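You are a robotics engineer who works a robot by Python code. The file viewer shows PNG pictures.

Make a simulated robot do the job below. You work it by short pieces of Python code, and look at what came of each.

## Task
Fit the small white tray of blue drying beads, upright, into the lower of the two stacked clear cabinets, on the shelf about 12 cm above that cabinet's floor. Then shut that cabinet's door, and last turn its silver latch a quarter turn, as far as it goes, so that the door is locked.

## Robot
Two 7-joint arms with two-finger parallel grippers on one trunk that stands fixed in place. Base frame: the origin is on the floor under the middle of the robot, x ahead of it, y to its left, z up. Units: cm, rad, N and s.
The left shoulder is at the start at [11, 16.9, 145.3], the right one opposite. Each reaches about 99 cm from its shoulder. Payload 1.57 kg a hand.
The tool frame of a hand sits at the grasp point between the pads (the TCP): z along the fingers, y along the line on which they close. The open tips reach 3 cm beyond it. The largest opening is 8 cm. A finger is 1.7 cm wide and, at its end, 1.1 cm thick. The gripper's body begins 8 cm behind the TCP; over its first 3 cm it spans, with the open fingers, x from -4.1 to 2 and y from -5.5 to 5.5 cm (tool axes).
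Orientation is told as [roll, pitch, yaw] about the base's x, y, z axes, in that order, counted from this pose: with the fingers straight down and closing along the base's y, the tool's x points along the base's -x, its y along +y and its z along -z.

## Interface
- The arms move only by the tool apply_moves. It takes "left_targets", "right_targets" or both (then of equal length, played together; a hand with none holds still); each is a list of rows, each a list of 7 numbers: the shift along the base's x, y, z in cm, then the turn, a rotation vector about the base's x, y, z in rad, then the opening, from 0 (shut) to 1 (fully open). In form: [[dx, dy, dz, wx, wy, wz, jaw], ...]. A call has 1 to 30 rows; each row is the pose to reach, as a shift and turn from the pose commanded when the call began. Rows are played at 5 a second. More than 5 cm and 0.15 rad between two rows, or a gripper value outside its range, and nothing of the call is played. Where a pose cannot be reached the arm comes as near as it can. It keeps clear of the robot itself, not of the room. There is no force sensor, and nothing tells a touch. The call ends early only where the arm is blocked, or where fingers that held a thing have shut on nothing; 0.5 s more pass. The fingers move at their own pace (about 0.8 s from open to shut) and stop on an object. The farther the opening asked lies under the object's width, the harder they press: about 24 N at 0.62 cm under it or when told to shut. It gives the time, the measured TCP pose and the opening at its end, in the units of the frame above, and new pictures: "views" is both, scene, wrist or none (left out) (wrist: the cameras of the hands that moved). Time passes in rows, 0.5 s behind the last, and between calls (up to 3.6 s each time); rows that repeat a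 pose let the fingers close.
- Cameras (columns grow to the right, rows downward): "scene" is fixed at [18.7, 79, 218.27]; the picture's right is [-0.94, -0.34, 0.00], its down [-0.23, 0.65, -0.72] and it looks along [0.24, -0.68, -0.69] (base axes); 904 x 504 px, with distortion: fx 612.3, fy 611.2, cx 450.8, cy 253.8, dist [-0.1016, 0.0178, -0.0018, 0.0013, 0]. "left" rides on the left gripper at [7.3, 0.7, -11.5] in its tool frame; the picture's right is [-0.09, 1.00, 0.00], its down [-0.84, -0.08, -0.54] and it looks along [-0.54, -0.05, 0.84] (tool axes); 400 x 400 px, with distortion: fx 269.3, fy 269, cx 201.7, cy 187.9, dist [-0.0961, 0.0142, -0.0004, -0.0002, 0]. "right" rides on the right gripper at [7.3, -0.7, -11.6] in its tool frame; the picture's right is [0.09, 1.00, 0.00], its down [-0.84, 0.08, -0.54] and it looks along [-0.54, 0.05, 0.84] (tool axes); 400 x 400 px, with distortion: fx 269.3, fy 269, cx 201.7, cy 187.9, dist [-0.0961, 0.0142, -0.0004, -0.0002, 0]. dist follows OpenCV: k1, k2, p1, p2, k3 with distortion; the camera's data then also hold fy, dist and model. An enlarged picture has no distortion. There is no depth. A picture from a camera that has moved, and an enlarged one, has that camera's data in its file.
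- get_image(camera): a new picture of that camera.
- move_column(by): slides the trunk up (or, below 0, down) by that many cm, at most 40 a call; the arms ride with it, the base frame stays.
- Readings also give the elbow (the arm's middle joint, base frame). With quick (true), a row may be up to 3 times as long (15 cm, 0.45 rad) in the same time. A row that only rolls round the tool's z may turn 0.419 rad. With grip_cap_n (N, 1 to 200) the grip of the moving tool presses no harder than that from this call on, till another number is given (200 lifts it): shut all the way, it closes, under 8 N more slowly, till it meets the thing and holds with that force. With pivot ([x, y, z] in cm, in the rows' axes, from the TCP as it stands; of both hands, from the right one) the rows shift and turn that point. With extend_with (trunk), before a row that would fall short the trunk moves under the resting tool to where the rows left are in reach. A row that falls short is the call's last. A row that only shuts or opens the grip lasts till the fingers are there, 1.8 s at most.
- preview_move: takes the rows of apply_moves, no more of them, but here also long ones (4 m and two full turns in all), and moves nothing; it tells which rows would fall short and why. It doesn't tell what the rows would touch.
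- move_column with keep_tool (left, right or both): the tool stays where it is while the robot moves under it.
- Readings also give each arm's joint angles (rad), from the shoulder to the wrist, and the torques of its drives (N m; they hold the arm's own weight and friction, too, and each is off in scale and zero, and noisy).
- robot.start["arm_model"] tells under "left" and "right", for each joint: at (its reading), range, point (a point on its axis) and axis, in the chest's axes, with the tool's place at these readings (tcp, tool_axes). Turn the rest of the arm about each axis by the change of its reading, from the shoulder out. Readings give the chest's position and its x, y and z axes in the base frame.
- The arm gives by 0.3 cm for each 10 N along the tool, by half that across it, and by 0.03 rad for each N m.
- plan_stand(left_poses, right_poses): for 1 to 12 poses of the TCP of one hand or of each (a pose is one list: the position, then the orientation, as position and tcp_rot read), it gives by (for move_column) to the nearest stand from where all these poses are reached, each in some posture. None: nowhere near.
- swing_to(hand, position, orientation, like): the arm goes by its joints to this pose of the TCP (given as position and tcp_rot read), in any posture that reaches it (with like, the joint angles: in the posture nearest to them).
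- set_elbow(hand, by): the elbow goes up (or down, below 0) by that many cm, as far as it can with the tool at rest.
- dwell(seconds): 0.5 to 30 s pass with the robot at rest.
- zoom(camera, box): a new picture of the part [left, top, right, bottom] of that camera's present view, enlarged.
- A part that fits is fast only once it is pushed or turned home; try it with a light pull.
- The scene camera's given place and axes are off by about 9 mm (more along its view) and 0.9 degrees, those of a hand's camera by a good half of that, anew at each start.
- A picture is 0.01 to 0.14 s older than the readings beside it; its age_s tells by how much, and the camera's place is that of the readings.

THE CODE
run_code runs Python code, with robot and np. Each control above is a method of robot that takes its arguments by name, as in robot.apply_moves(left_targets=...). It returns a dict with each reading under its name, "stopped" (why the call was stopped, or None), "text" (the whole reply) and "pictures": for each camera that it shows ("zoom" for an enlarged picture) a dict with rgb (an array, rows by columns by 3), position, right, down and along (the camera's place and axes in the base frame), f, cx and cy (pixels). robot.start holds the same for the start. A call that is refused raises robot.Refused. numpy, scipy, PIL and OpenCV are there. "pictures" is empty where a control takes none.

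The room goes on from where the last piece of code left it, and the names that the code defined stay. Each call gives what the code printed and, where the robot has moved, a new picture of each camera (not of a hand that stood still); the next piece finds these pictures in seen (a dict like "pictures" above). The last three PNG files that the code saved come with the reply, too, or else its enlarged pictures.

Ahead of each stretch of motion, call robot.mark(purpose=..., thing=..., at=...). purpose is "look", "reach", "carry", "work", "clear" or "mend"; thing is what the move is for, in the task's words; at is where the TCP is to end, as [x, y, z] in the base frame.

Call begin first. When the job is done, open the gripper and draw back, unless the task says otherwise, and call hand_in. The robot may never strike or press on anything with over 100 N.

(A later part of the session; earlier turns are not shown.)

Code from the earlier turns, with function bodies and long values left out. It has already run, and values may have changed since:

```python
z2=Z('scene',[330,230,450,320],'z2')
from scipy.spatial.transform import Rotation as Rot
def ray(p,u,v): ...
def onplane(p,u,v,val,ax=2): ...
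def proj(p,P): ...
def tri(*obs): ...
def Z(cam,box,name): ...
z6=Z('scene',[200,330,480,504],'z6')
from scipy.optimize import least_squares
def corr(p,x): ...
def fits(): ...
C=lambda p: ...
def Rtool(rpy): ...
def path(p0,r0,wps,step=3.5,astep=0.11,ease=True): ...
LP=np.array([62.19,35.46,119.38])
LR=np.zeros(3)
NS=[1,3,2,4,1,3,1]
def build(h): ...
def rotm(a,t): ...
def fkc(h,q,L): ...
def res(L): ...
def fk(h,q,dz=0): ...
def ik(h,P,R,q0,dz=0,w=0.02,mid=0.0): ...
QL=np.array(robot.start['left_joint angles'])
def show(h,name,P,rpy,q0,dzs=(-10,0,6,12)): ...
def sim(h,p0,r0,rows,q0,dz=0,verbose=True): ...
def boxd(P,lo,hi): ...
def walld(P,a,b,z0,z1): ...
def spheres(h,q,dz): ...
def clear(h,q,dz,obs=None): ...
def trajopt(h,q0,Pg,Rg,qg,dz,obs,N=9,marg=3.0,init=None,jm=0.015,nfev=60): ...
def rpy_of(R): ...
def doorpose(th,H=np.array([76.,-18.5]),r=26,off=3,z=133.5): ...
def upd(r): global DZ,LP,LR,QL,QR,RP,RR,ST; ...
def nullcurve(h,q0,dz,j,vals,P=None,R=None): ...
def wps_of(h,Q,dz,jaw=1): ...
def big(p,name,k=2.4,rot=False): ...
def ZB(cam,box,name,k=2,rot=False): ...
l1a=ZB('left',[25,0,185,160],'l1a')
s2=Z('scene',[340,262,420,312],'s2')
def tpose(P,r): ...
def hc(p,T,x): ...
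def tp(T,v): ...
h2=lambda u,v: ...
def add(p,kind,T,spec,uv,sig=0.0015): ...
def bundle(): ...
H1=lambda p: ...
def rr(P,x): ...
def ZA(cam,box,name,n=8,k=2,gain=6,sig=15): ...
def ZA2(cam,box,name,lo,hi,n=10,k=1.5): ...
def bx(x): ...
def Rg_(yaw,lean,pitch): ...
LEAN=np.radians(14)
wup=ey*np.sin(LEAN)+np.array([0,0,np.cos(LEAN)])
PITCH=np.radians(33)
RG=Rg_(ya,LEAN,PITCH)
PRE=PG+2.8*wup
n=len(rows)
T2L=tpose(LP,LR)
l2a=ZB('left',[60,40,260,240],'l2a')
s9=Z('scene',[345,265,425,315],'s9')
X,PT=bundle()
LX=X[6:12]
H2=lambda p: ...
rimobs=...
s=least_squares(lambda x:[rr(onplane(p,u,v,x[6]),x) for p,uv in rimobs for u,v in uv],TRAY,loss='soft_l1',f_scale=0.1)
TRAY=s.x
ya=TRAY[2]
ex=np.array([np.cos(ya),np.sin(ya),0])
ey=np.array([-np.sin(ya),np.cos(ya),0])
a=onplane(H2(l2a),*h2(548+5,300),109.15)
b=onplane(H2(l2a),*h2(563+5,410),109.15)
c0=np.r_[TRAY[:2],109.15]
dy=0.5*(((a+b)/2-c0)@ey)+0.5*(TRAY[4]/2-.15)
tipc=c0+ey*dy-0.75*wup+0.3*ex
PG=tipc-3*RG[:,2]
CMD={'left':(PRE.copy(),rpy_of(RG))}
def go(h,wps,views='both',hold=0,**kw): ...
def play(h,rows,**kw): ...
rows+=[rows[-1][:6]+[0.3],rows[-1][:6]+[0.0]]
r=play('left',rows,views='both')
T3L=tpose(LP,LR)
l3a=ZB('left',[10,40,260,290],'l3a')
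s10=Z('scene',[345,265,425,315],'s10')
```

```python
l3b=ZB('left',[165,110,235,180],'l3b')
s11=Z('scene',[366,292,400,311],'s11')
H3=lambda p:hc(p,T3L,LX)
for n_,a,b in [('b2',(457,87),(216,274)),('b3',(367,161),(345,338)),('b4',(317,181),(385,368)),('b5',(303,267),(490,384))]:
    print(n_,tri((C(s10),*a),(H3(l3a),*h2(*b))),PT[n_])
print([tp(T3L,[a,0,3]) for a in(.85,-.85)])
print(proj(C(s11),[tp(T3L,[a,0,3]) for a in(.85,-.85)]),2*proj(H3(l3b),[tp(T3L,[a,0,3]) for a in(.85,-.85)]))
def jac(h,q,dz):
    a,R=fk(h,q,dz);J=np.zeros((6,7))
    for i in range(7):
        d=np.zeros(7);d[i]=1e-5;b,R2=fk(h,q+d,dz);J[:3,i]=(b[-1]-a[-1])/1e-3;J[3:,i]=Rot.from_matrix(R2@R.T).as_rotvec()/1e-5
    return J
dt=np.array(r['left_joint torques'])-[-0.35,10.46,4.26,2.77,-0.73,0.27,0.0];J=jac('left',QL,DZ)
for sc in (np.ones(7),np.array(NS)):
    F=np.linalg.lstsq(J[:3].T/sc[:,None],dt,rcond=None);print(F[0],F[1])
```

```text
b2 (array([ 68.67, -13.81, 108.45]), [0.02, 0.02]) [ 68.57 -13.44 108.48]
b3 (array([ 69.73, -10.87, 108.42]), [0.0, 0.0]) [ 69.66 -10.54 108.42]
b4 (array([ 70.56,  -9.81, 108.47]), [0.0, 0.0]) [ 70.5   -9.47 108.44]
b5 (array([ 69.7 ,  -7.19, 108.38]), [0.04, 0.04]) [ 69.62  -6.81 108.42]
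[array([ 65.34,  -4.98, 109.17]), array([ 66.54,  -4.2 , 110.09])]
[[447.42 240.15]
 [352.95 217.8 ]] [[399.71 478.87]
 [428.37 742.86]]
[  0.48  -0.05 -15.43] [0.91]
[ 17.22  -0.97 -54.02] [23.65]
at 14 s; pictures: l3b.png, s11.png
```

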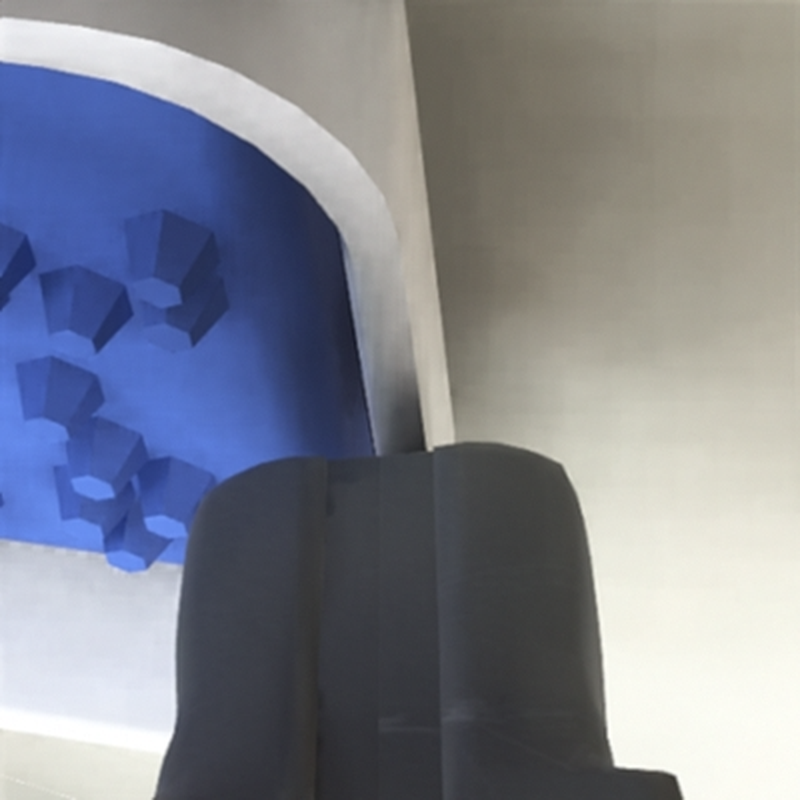

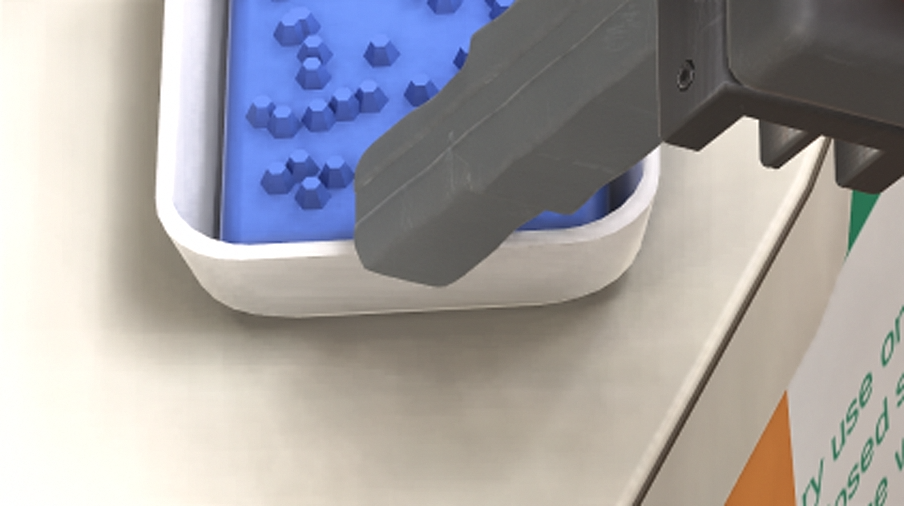

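```python
TC=np.r_[TRAY[:2]+[0.08,-0.35],109.1]
RB=Rg_(ya-np.pi/2,0,PITCH)
tipB=TC+[0,0,1.3]+0.3*ey
PB=tipB-3*RB[:,2];print(PB,rpy_of(RB))
p0,r0=CMD['left']
rows=[[0,0,1.5,0,0,0,0.0]]
rest=path(p0+[0,0,1.5],r0,[(p0+[0.2,-0.2,4.2],rpy_of(Rg_(ya-0.12,LEAN*0.8,PITCH)),0.1),((p0+PB)/2+[0,0,3.3],rpy_of(Rg_(ya-0.8,LEAN*0.3,PITCH)),0.7),(PB+[0,0,1],rpy_of(Rg_(ya-1.45,0,PITCH)),1),(PB,rpy_of(RB),1)],step=2.0,astep=0.135)
for x in rest: x[2]+=1.5
rows+=rest
print(len(rows),np.abs(np.diff(np.array(rows)[:,:3],axis=0)).max(),np.linalg.norm(np.diff(np.array(rows)[:,3:6],axis=0),axis=1).max())
o=sim('left',p0,r0,rows,QL,DZ);print([min(clear('left',q,DZ).values()) for q,_,_ in o],clear('left',o[-1][0],DZ))
print(robot.preview_move(left_targets=rows)['text'])
```

```text
[ 67.28  -7.94 112.92] [ 0.   -0.58 -1.16]
17 1.2599913690203102 0.13476214389579566
[ 64.39  -4.49 112.36] [-0.8   0.18  0.39  0.45  0.33 -0.63  1.21] 0.0 elb [ 38.2    7.83 124.21] wr [ 47.13  -3.06 132.26]
[ 64.45  -4.55 113.53] [-0.79  0.19  0.39  0.45  0.36 -0.64  1.17] 0.0 elb [ 38.62   7.89 125.05] wr [ 47.3   -2.88 133.47]
[ 64.54  -4.64 114.79] [-0.78  0.2   0.4   0.46  0.4  -0.65  1.11] 0.0 elb [ 39.09   8.03 125.97] wr [ 47.52  -2.6  134.78]
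[ 64.66  -4.76 115.08] [-0.77  0.2   0.4   0.46  0.43 -0.64  1.04] 0.0 elb [ 39.29   8.45 126.18] wr [ 47.71  -2.14 135.07]
[ 64.82  -4.95 115.12] [-0.75  0.2   0.4   0.46  0.48 -0.64  0.95] 0.0 elb [ 39.47   9.07 126.22] wr [ 47.99  -1.47 135.11]
[ 65.01  -5.18 115.15] [-0.72  0.2   0.4   0.46  0.53 -0.63  0.84] 0.0 elb [ 39.71   9.8  126.25] wr [ 48.41  -0.62 135.15]
[ 65.24  -5.47 115.17] [-0.69  0.2   0.4   0.45  0.58 -0.61  0.7 ] 0.0 elb [ 40.03  10.54 126.32] wr [ 49.03   0.34 135.22]
[ 65.48  -5.78 115.18] [-0.66  0.21  0.4   0.45  0.64 -0.6   0.56] 0.0 elb [ 40.44  11.21 126.41] wr [ 49.84   1.32 135.3 ]
[ 65.74  -6.1  115.19] [-0.64  0.22  0.39  0.44  0.7  -0.59  0.4 ] 0.0 elb [ 40.93  11.71 126.56] wr [ 50.81   2.23 135.41]
[ 66.02  -6.44 115.17] [-0.62  0.23  0.38  0.42  0.75 -0.59  0.24] 0.0 elb [ 41.47  11.99 126.73] wr [ 51.87   2.98 135.49]
[ 66.37  -6.85 115.05] [-0.61  0.24  0.37  0.41  0.78 -0.58  0.08] 0.0 elb [ 42.    12.06 126.85] wr [ 52.98   3.54 135.43]
[ 66.72  -7.27 114.85] [-0.59  0.25  0.36  0.39  0.81 -0.58 -0.08] 0.0 elb [ 42.55  12.01 126.94] wr [ 54.11   4.02 135.27]
[ 67.01  -7.62 114.59] [-0.58  0.26  0.35  0.37  0.83 -0.57 -0.23] 0.0 elb [ 43.1   11.95 127.03] wr [ 55.24   4.48 135.05]
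[ 67.2   -7.85 114.29] [-0.57  0.27  0.33  0.35  0.85 -0.57 -0.37] 0.0 elb [ 43.65  11.91 127.15] wr [ 56.32   4.97 134.8 ]
[ 67.28  -7.94 113.98] [-0.55  0.28  0.32  0.34  0.86 -0.57 -0.5 ] 0.0 elb [ 44.17  11.94 127.3 ] wr [ 57.31   5.48 134.57]
[ 67.28  -7.94 113.5 ] [-0.54  0.28  0.31  0.32  0.88 -0.58 -0.61] 0.0 elb [ 44.61  11.96 127.35] wr [ 58.17   5.93 134.18]
[ 67.28  -7.94 112.92] [-0.52  0.29  0.3   0.31  0.88 -0.58 -0.7 ] 0.0 elb [ 44.96  11.93 127.32] wr [ 58.89   6.25 133.69]
[1.2, 1.8, 2.6, 2.9, 2.9, 2.8, 2.8, 2.7, 2.6, 2.7, 2.6, 2.5, 2.3, 2.0, 1.7, 1.3, 0.7] {'bench': 2.8, 'oven': 9.0, 'ohandle': 11.0, 'cab': 2.0, 'door': 4.6, 'tray': 0.7}
every row is in reach
at 14 s; pictures: scene
```

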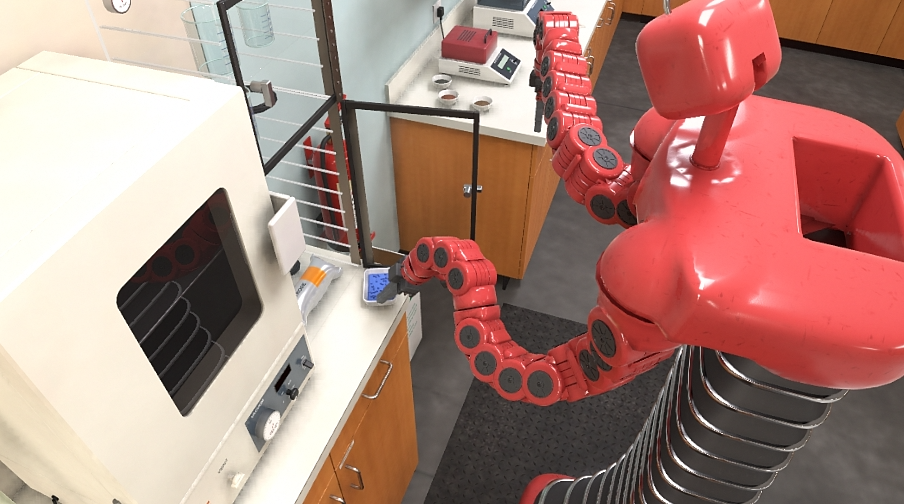

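```python
robot.mark(purpose='mend',thing='small white tray of blue drying beads',at=list(map(float,PB)))
r=play('left',rows,views='both');T4L=tpose(LP,LR);H4=lambda p:hc(p,T4L,LX);TAU4=np.array(r['left_joint torques'])
l4a=ZB('left',[110,50,290,230],'l4a')
s12=Z('scene',[345,260,425,310],'s12')
L4=r['pictures']['left']
```

```text
stopped: None | t 18.0 [67.1, -8.07, 113.34] [-0.003, -0.575, -1.164] grip 8.01 cmd (array([ 67.28,  -7.94, 112.92]), array([ 0.  , -0.58, -1.16])) 
 q [-0.585, 0.284, 0.353, 0.304, 0.955, -0.571, -0.702] tau [-0.26, 12.45, 3.79, 3.22, 0.64, 0.27, 0.04] elbow [44.5, 12.4, 127.94]
at 18 s; pictures: scene, left, l4a.png, s12.png
```

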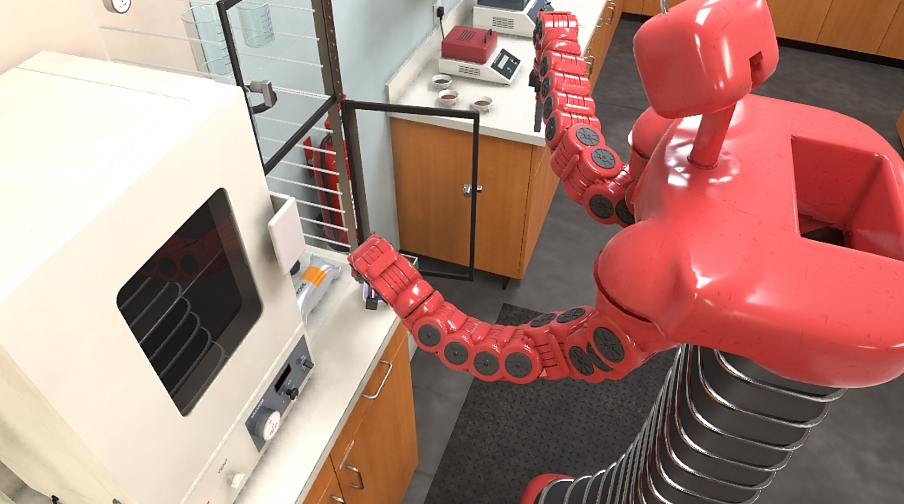

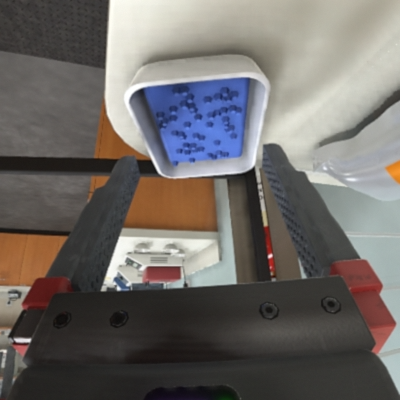

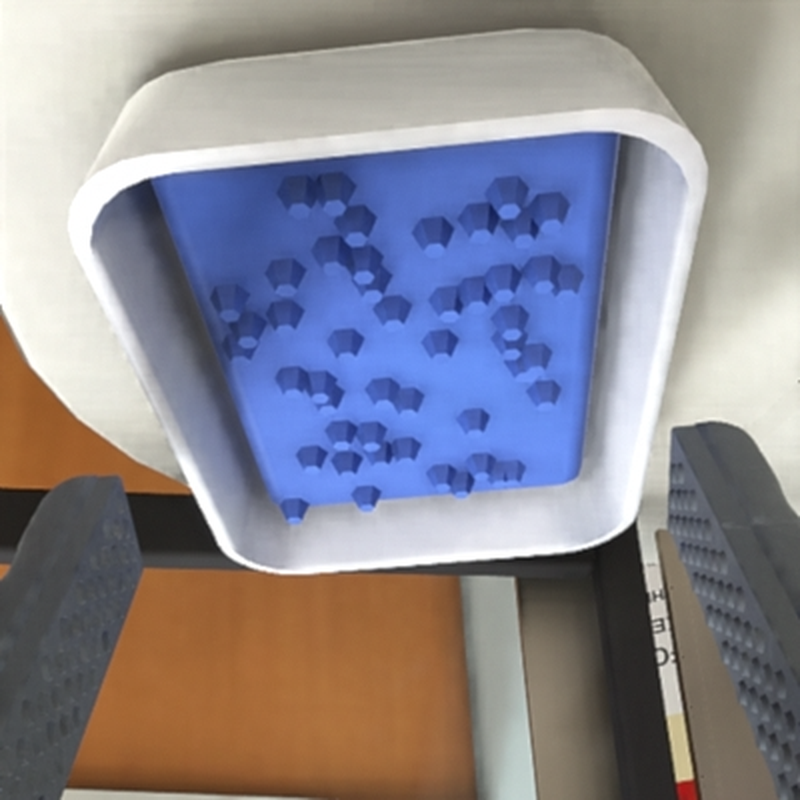

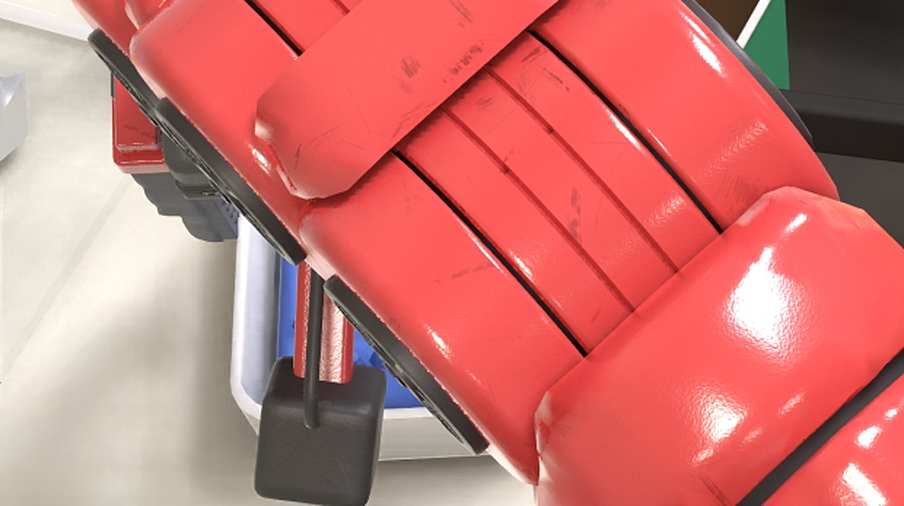

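```python
from scipy.ndimage import map_coordinates
l4b=ZB('left',[115,75,185,185],'l4b');l4c=ZB('left',[215,65,290,175],'l4c')
print(2*proj(H4(l4a),[tp(T4L,[a,b,3]) for a in(.85,-.85) for b in (-4.005,4.005)]))
pts=[(70,225),(88,275),(130,365),(175,460),(215,543),(400,566),(540,555),(640,500),(660,410),(685,297),(705,200),(560,110),(400,127),(200,149)]
P=np.array([onplane(H4(l4a),*h2(*a),109.1) for a in pts])
print(((P-LP)@T4L[1][:,1]));print((P-TC)@ey)
s=least_squares(lambda x:[rr(p,x) for p in P],TRAY[:6]);print(s.x,np.degrees(s.x[2]),s.fun)
for n_,a,b in [('b2',(457,87),(367,508)),('b3',(367,161),(473,429)),('b4',(317,181),(544,405)),('b5',(303,267),(567,290))]:
    print(n_,tri((C(s10),*a),(H4(l4a),*h2(*b))),PT[n_])
```

```text
[[117.38 480.1 ]
 [664.64 433.08]
 [142.55 578.51]
 [661.71 536.33]]
[-3.46 -3.54 -3.57 -3.61 -3.63 -0.29  2.47  4.23  4.25  4.27  4.27  2.43  0.65 -1.62]
[ 4.82  3.93  2.02 -0.55 -3.47 -5.05 -5.06 -3.19 -0.34  2.38  4.18  5.79  5.79  5.77]
[67.99 -9.34  0.4   7.84 10.83  1.55] 22.87303506727498 [-0.   -0.03 -0.    0.01  0.02  0.01 -0.01 -0.    0.    0.01 -0.01  0.03  0.01 -0.04]
b2 (array([ 68.78, -14.06, 108.18]), [0.02, 0.02]) [ 68.57 -13.44 108.48]
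b3 (array([ 69.9 , -11.22, 107.99]), [0.03, 0.03]) [ 69.66 -10.54 108.42]
b4 (array([ 70.78, -10.19, 108.01]), [0.0, 0.0]) [ 70.5   -9.47 108.44]
b5 (array([ 70.18,  -7.95, 107.48]), [0.02, 0.02]) [ 69.62  -6.81 108.42]
at 18 s; pictures: l4b.png, l4c.png
```

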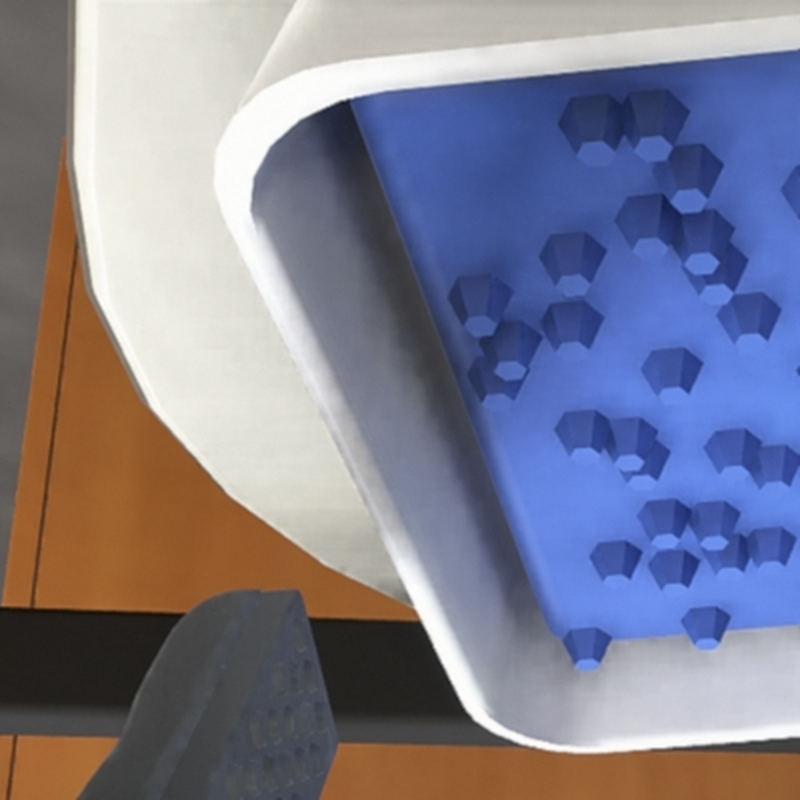

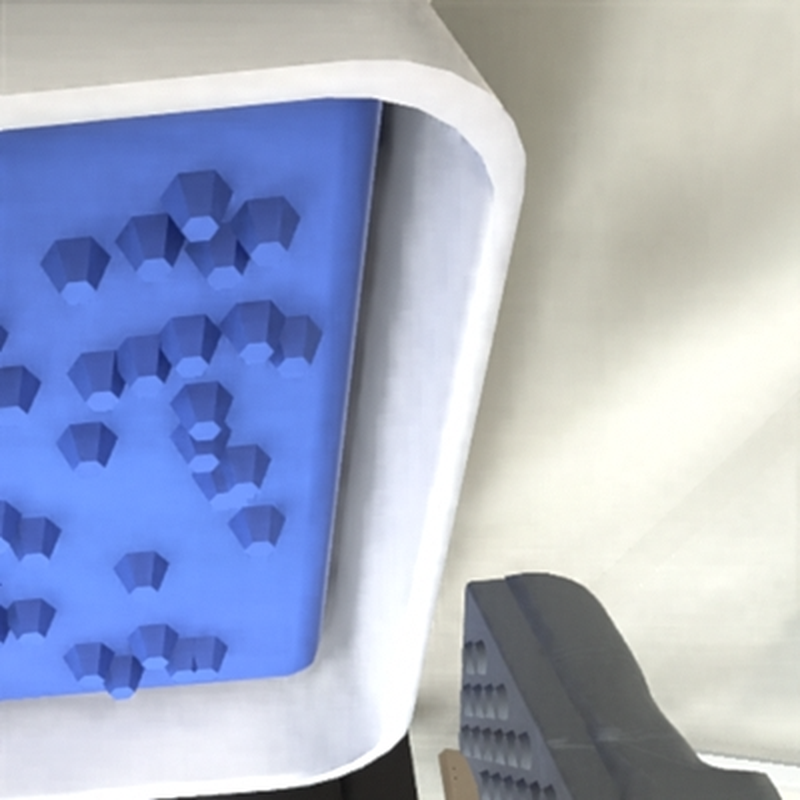

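```python
CMD['left']=(LP.copy(),CMD['left'][1])
RB=Rg_(ya-np.pi/2-0.007,0,PITCH)
P1=LP+0.25*T4L[1][:,1]-0.3*ey+[0,0,-1.05]
robot.mark(purpose='reach',thing='small white tray of blue drying beads',at=list(map(float,P1-[0,0,1.7])))
r=go('left',[(P1,rpy_of(RB),1)],step=0.6,views='wrist');T5L=tpose(LP,LR);H5=lambda p:hc(p,T5L,LX)
l5a=ZB('left',[110,50,290,230],'l5a')
l5b=ZB('left',[115,135,160,180],'l5b');l5c=ZB('left',[240,122,285,167],'l5c')
```

```text
stopped: None | t 19.0 [67.45, -8.24, 112.22] [-0.005, -0.575, -1.164] grip 8.01 cmd (array([ 67.45,  -8.25, 112.29]), array([-0.  , -0.58, -1.17])) 
 q [-0.592, 0.284, 0.346, 0.291, 0.935, -0.56, -0.728] tau [0.14, 13.1, 3.63, 3.09, 0.66, 0.32, 0.0] elbow [44.76, 11.78, 127.39]
at 19 s; pictures: scene, left, l5a.png, l5b.png, l5c.png
```

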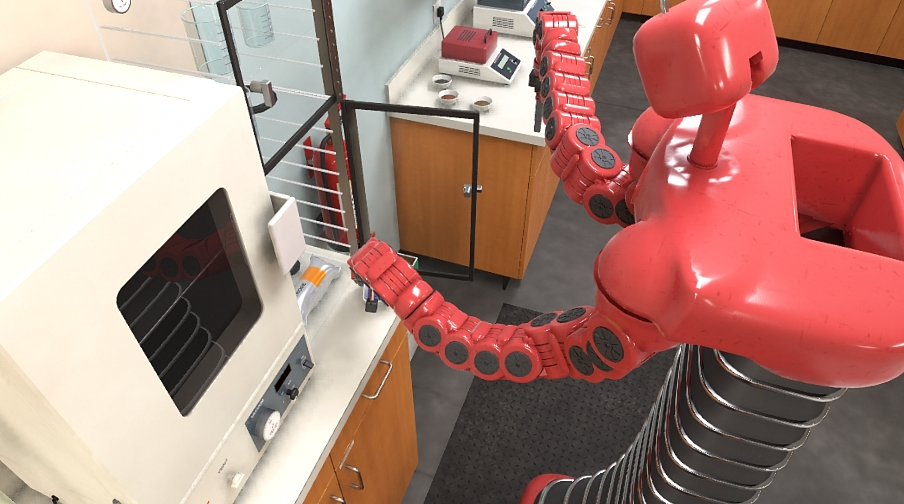

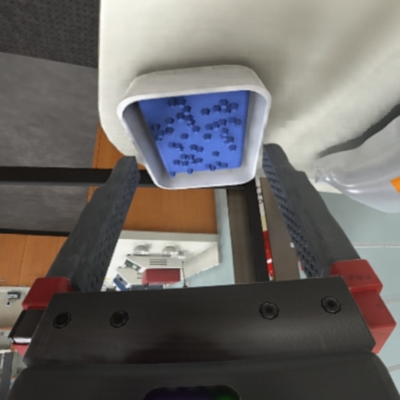

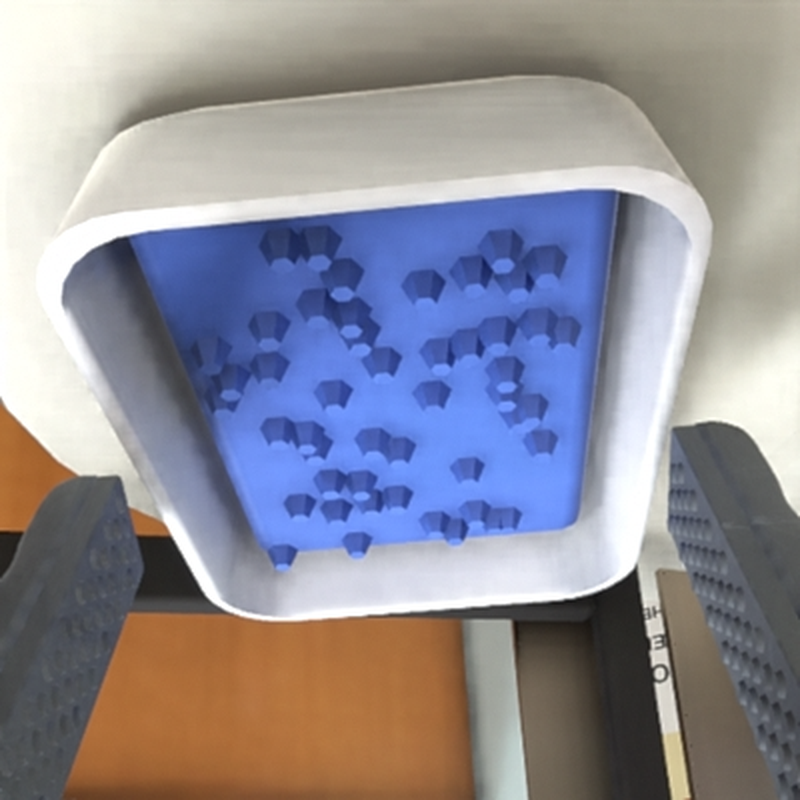

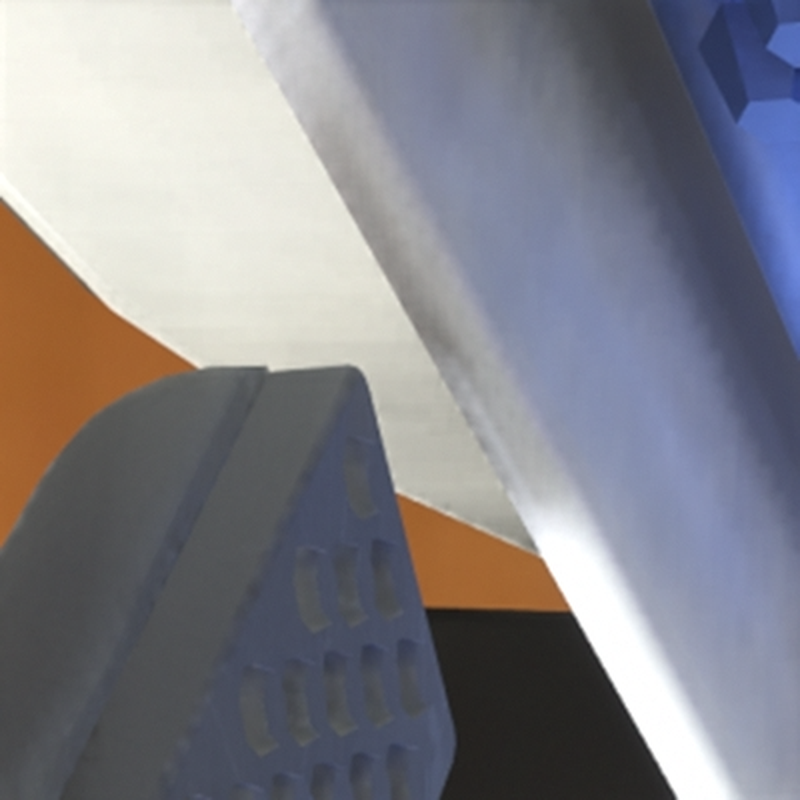

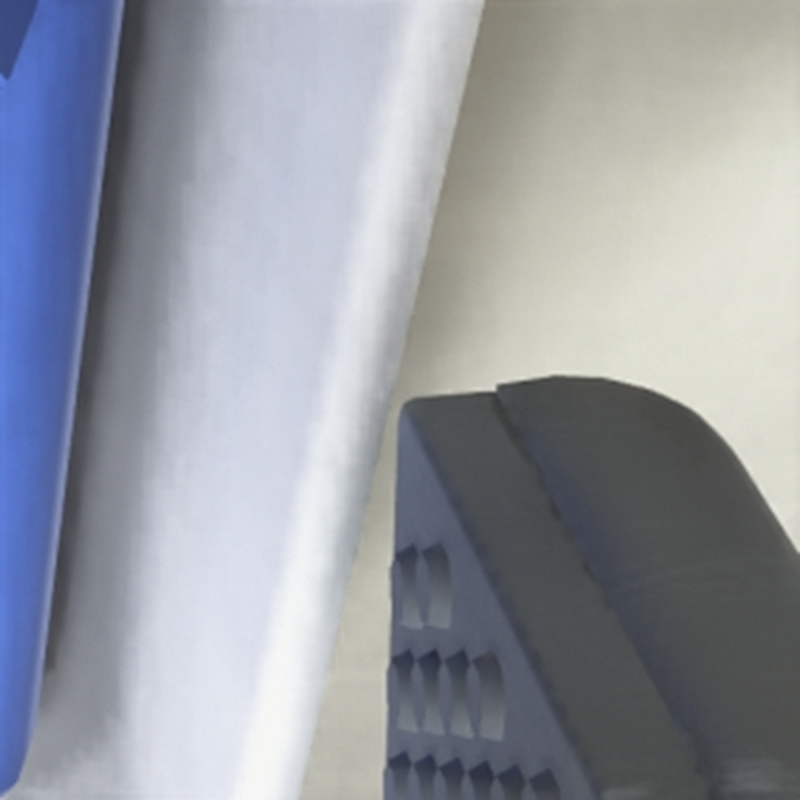

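```python
d=0.11*T5L[1][:,1]
rows=[[d[0],d[1],0,0,0,0,1],[d[0],d[1],-0.3,0,0,0,1],[d[0],d[1],-0.6,0,0,0,1]]
r=play('left',rows,views='wrist');T6L=tpose(LP,LR)
l6b=ZB('left',[115,135,160,180],'l6b');l6c=ZB('left',[240,122,285,167],'l6c')
```

```text
stopped: None | t 20.0 [67.64, -8.3, 111.57] [-0.007, -0.575, -1.16] grip 8.01 cmd (array([ 67.55,  -8.2 , 111.69]), array([-0.  , -0.58, -1.17])) 
 q [-0.592, 0.284, 0.342, 0.286, 0.927, -0.553, -0.742] tau [-0.36, 12.52, 3.53, 3.24, 0.64, 0.2, 0.01] elbow [44.64, 11.6, 127.02]
at 20 s; pictures: scene, left, l6b.png, l6c.png
```

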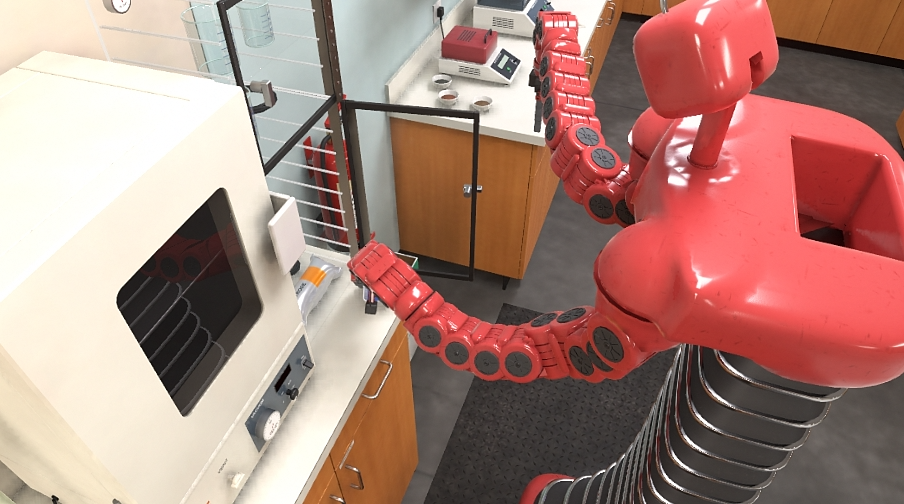

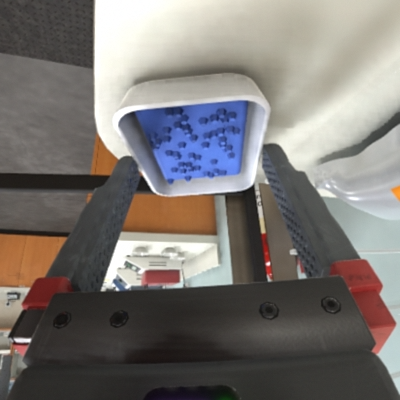

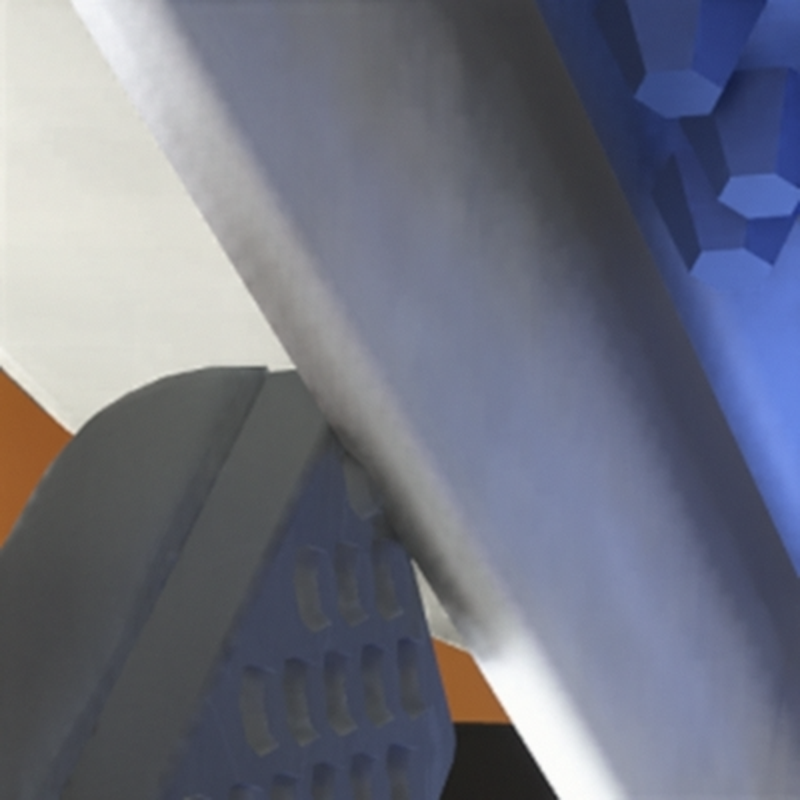

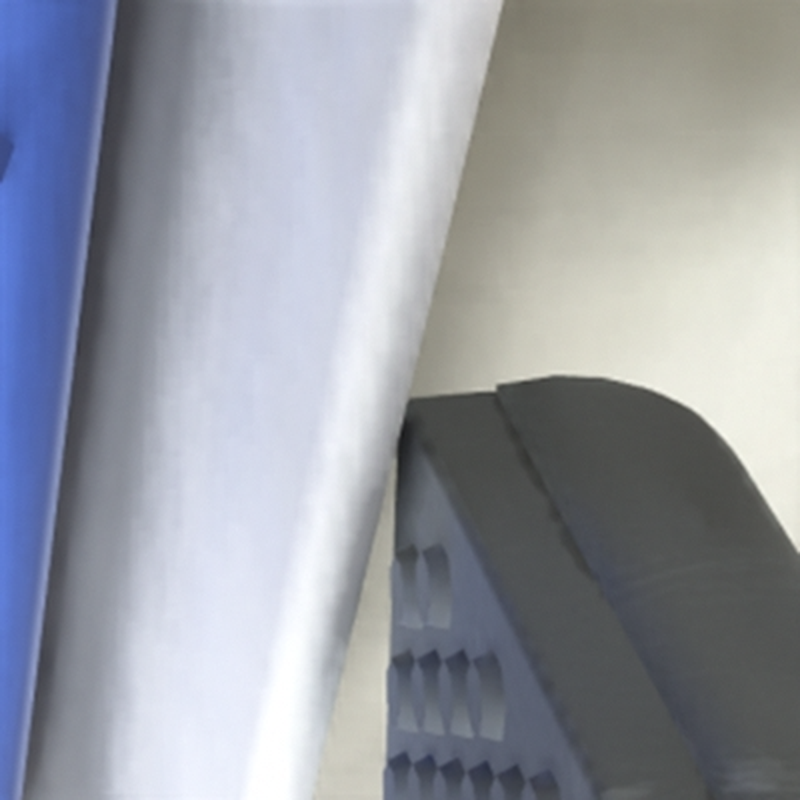

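```python
rows=[[0,0,-0.5,0,0,0,1],[0,0,-1.0,0,0,0,1],[0,0,-1.0,0,0,0,1],[0,0,-1.0,0,0,0,0.0]]
r=play('left',rows,views='wrist');T7L=tpose(LP,LR)
l7a=ZB('left',[105,55,285,235],'l7a')
YB=ya-np.pi/2-0.007;p0=CMD['left'][0];ZG=p0[2];ZGm=LP[2]
wps=[(p0+[0,0.3,4],rpy_of(Rg_(YB+0.03,0,PITCH)),0),([67.8,-5.5,ZG+11],rpy_of(Rg_(YB+0.3,0,PITCH)),0),([68.5,-2.5,ZG+14.5],rpy_of(Rg_(-0.5,0,PITCH)),0)]
rows=path(*CMD['left'],wps+[([84,-1,ZG+14],rpy_of(Rg_(-0.1,0,PITCH)),0),([85.5,-1,ZG+12],rpy_of(Rg_(-0.1,0,PITCH)),0)],step=2.5)
o=sim('left',*CMD['left'],rows,QL,DZ);print(robot.preview_move(left_targets=rows)['text'])
print(o[-2][1])
```

```text
stopped: None | t 21.6 [67.57, -8.13, 110.63] [-0.004, -0.575, -1.165] grip 7.44 cmd (array([ 67.55,  -8.2 , 110.69]), array([-0.  , -0.58, -1.17])) 
 q [-0.59, 0.281, 0.337, 0.283, 0.92, -0.548, -0.756] tau [-0.02, 13.41, 3.86, 3.85, 0.75, 0.23, 0.02] elbow [44.6, 11.93, 126.09]
[ 67.55  -8.17 111.85] [-0.6   0.29  0.34  0.28  0.92 -0.56 -0.74] 0.0 elb [ 44.81  11.56 127.37] wr [ 59.22   5.94 132.76]
[ 67.55  -8.06 113.28] [-0.6   0.29  0.35  0.29  0.93 -0.57 -0.71] 0.0 elb [ 44.94  11.72 128.13] wr [ 59.08   6.04 134.1 ]
[ 67.55  -7.87 114.93] [-0.6   0.3   0.36  0.3   0.95 -0.58 -0.66] 0.0 elb [ 45.06  11.92 129.01] wr [ 58.84   6.18 135.65]
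[ 67.58  -7.45 116.89] [-0.61  0.3   0.38  0.32  0.96 -0.59 -0.58] 0.0 elb [ 45.07  12.28 130.01] wr [ 58.31   6.39 137.48]
[ 67.65  -6.72 119.06] [-0.61  0.3   0.41  0.33  0.98 -0.6  -0.46] 0.0 elb [ 44.92  12.79 131.11] wr [ 57.46   6.64 139.49]
[ 67.75  -5.85 121.03] [-0.62  0.3   0.43  0.35  0.99 -0.61 -0.33] 0.0 elb [ 44.71  13.25 132.16] wr [ 56.5    6.8  141.32]
[ 67.87  -4.99 122.5 ] [-0.62  0.3   0.46  0.37  0.99 -0.62 -0.21] 0.0 elb [ 44.47  13.56 132.99] wr [ 55.62   6.82 142.69]
[ 68.02  -3.97 123.86] [-0.63  0.3   0.48  0.38  0.98 -0.63 -0.08] 0.0 elb [ 44.2   13.78 133.82] wr [ 54.73   6.75 143.97]
[ 68.24  -3.02 124.87] [-0.65  0.31  0.49  0.39  0.95 -0.64  0.03] 0.0 elb [ 43.96  13.72 134.49] wr [ 54.01   6.46 144.93]
[ 68.58  -2.43 125.19] [-0.67  0.31  0.5   0.39  0.9  -0.64  0.12] 0.0 elb [ 43.8   13.3  134.72] wr [ 53.66   5.92 145.24]
[ 69.86  -2.06 125.18] [-0.71  0.31  0.5   0.38  0.8  -0.64  0.15] 0.0 elb [ 44.02  11.98 134.84] wr [ 54.33   5.06 145.25]
[ 72.15  -1.72 125.15] [-0.75  0.34  0.47  0.34  0.63 -0.63  0.12] 0.0 elb [ 44.7    9.73 135.22] wr [ 56.06   3.96 145.27]
[ 74.96  -1.45 125.1 ] [-0.76  0.37  0.41  0.3   0.42 -0.6   0.07] 0.0 elb [ 45.8    7.17 136.09] wr [ 58.48   2.83 145.35]
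[ 77.84  -1.24 125.02] [-0.71  0.42  0.34  0.24  0.23 -0.56  0.05] 0.01 elb [ 47.23   5.15 137.56] wr [ 61.19   1.89 145.47]
[ 80.44  -1.1  124.93] [-0.63  0.46  0.25  0.18  0.08 -0.52  0.05] 0.01 elb [ 48.79   4.14 139.42] wr [ 63.77   1.29 145.61]
[ 82.51  -1.02 124.82] [-0.52  0.5   0.16  0.12 -0.03 -0.47  0.09] 0.01 elb [ 50.23   4.08 141.47] wr [ 65.92   1.01 145.73]
[ 83.95  -1.   124.7 ] [-0.38  0.54  0.07  0.05 -0.09 -0.42  0.14] 0.02 elb [ 51.43   4.72 143.84] wr [ 67.51   0.99 145.86]
[ 84.86  -1.   123.85] [-0.27  0.57 -0.   -0.   -0.1  -0.37  0.19] 0.43 elb [ 51.98   5.5  145.21] wr [ 68.12   1.18 145.13]
[ 85.5   -1.   122.69] [-0.27  0.56 -0.   -0.01 -0.1  -0.36  0.19] 0.93 elb [ 52.06   5.65 144.4 ] wr [ 68.21   1.35 143.89]
left hand would fall short: row 18, 19 (row 18: the arm can't take that pose from this posture; short by 0.7 cm and 0.0 rad; no clear posture reaches the last pose from here; it does with the tool turned by [0.14, -0.192, 0.105] rad about the base axes; with extend_with the robot looks for a place from which the rows are in reach)
[[ 10.98  17.   156.39]
 [ 10.99  17.   147.89]
 [ 13.98  16.17 143.05]
 [ 19.01  14.76 140.63]
 [ 24.51  13.23 141.42]
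 [ 30.    11.69 142.21]
 [ 35.5   10.14 142.99]
 [ 40.99   8.6  143.75]
 [ 46.49   7.05 144.49]
 [ 51.98   5.5  145.21]
 [ 57.48   3.95 145.9 ]
 [ 62.7    2.48 146.55]
 [ 68.12   1.18 145.13]
 [ 72.73   0.31 141.79]
 [ 76.02  -0.03 136.78]
 [ 84.52  -0.91 123.84]]
at 22 s; pictures: scene, left, l7a.png
```

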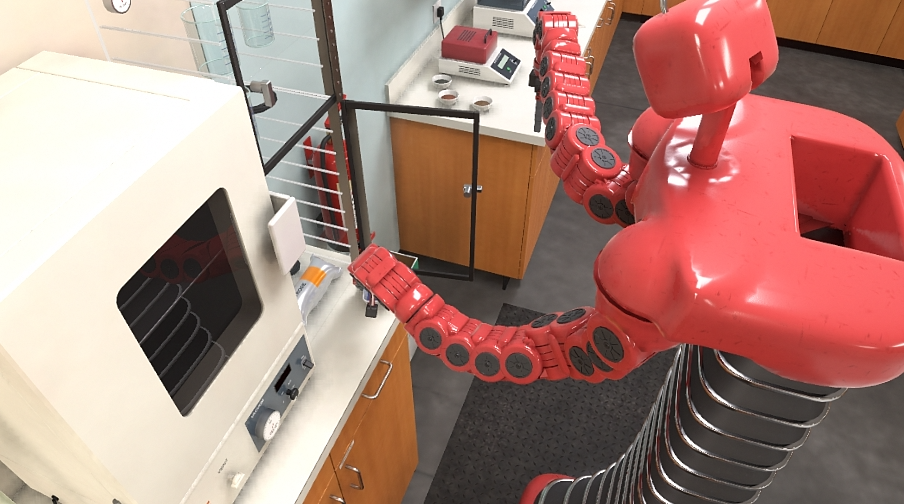

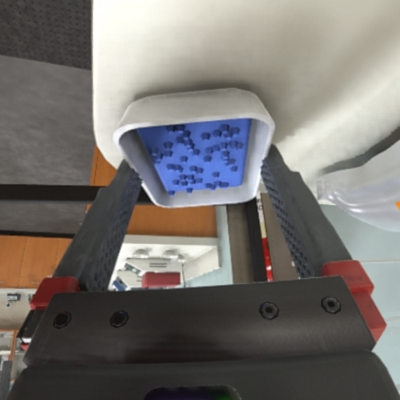

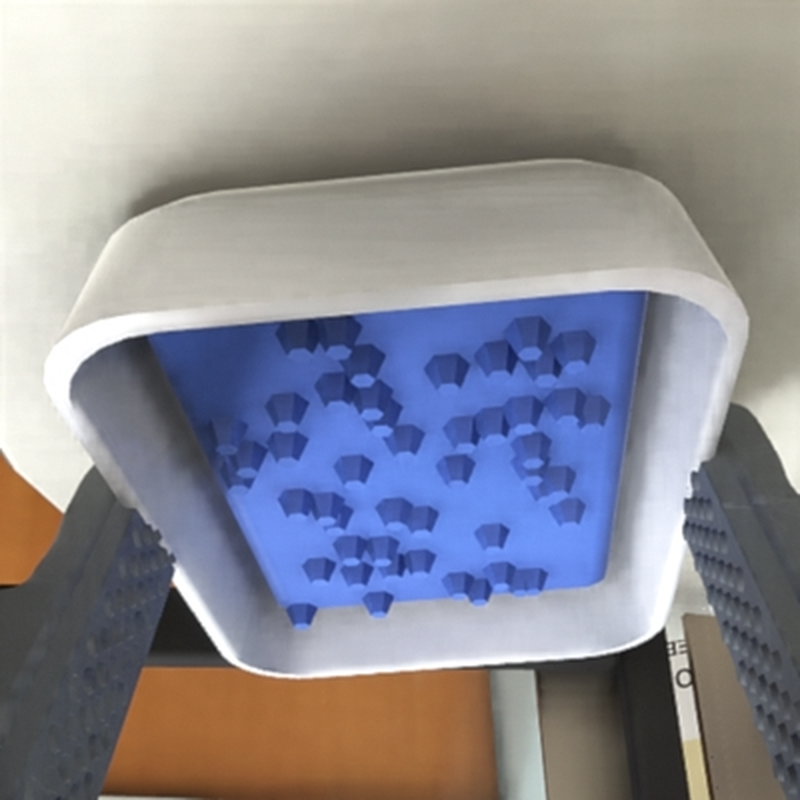

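```python
wps=[(p0+[-0.1,0.7,3.5],rpy_of(Rg_(YB+0.03,0,PITCH)),0),([67.6,-4.5,ZG+10.5],rpy_of(Rg_(YB+0.35,0,PITCH)),0),([70,-1,ZG+14.5],rpy_of(Rg_(-0.3,0,PITCH)),0)]
rows=path(*CMD['left'],wps,step=2.2,astep=0.1)
print(len(rows),robot.preview_move(left_targets=rows)['text'])
robot.mark(purpose='carry',thing='small white tray of blue drying beads',at=[84,0.5,122.6])
r=play('left',rows,views='both');T8L=tpose(LP,LR);H8=lambda p:hc(p,T8L,LX)
l8a=ZB('left',[105,55,285,235],'l8a')
l8b=ZB('left',[0,0,400,400],'l8b')
s13=Z('scene',[300,225,440,305],'s13')
```

```text
13 every row is in reach
stopped: None | t 24.7 [70.12, -1.06, 125.07] [0.004, -0.575, -0.308] grip 7.44 cmd (array([ 70.  ,  -1.  , 125.19]), array([-0.  , -0.58, -0.3 ])) 
 q [-0.716, 0.302, 0.52, 0.387, 0.798, -0.637, 0.246] tau [-0.62, 13.49, 5.08, 3.24, -0.32, 1.24, 0.04] elbow [43.77, 12.54, 134.17]
at 25 s; pictures: scene, left, l8a.png, l8b.png, s13.png
```

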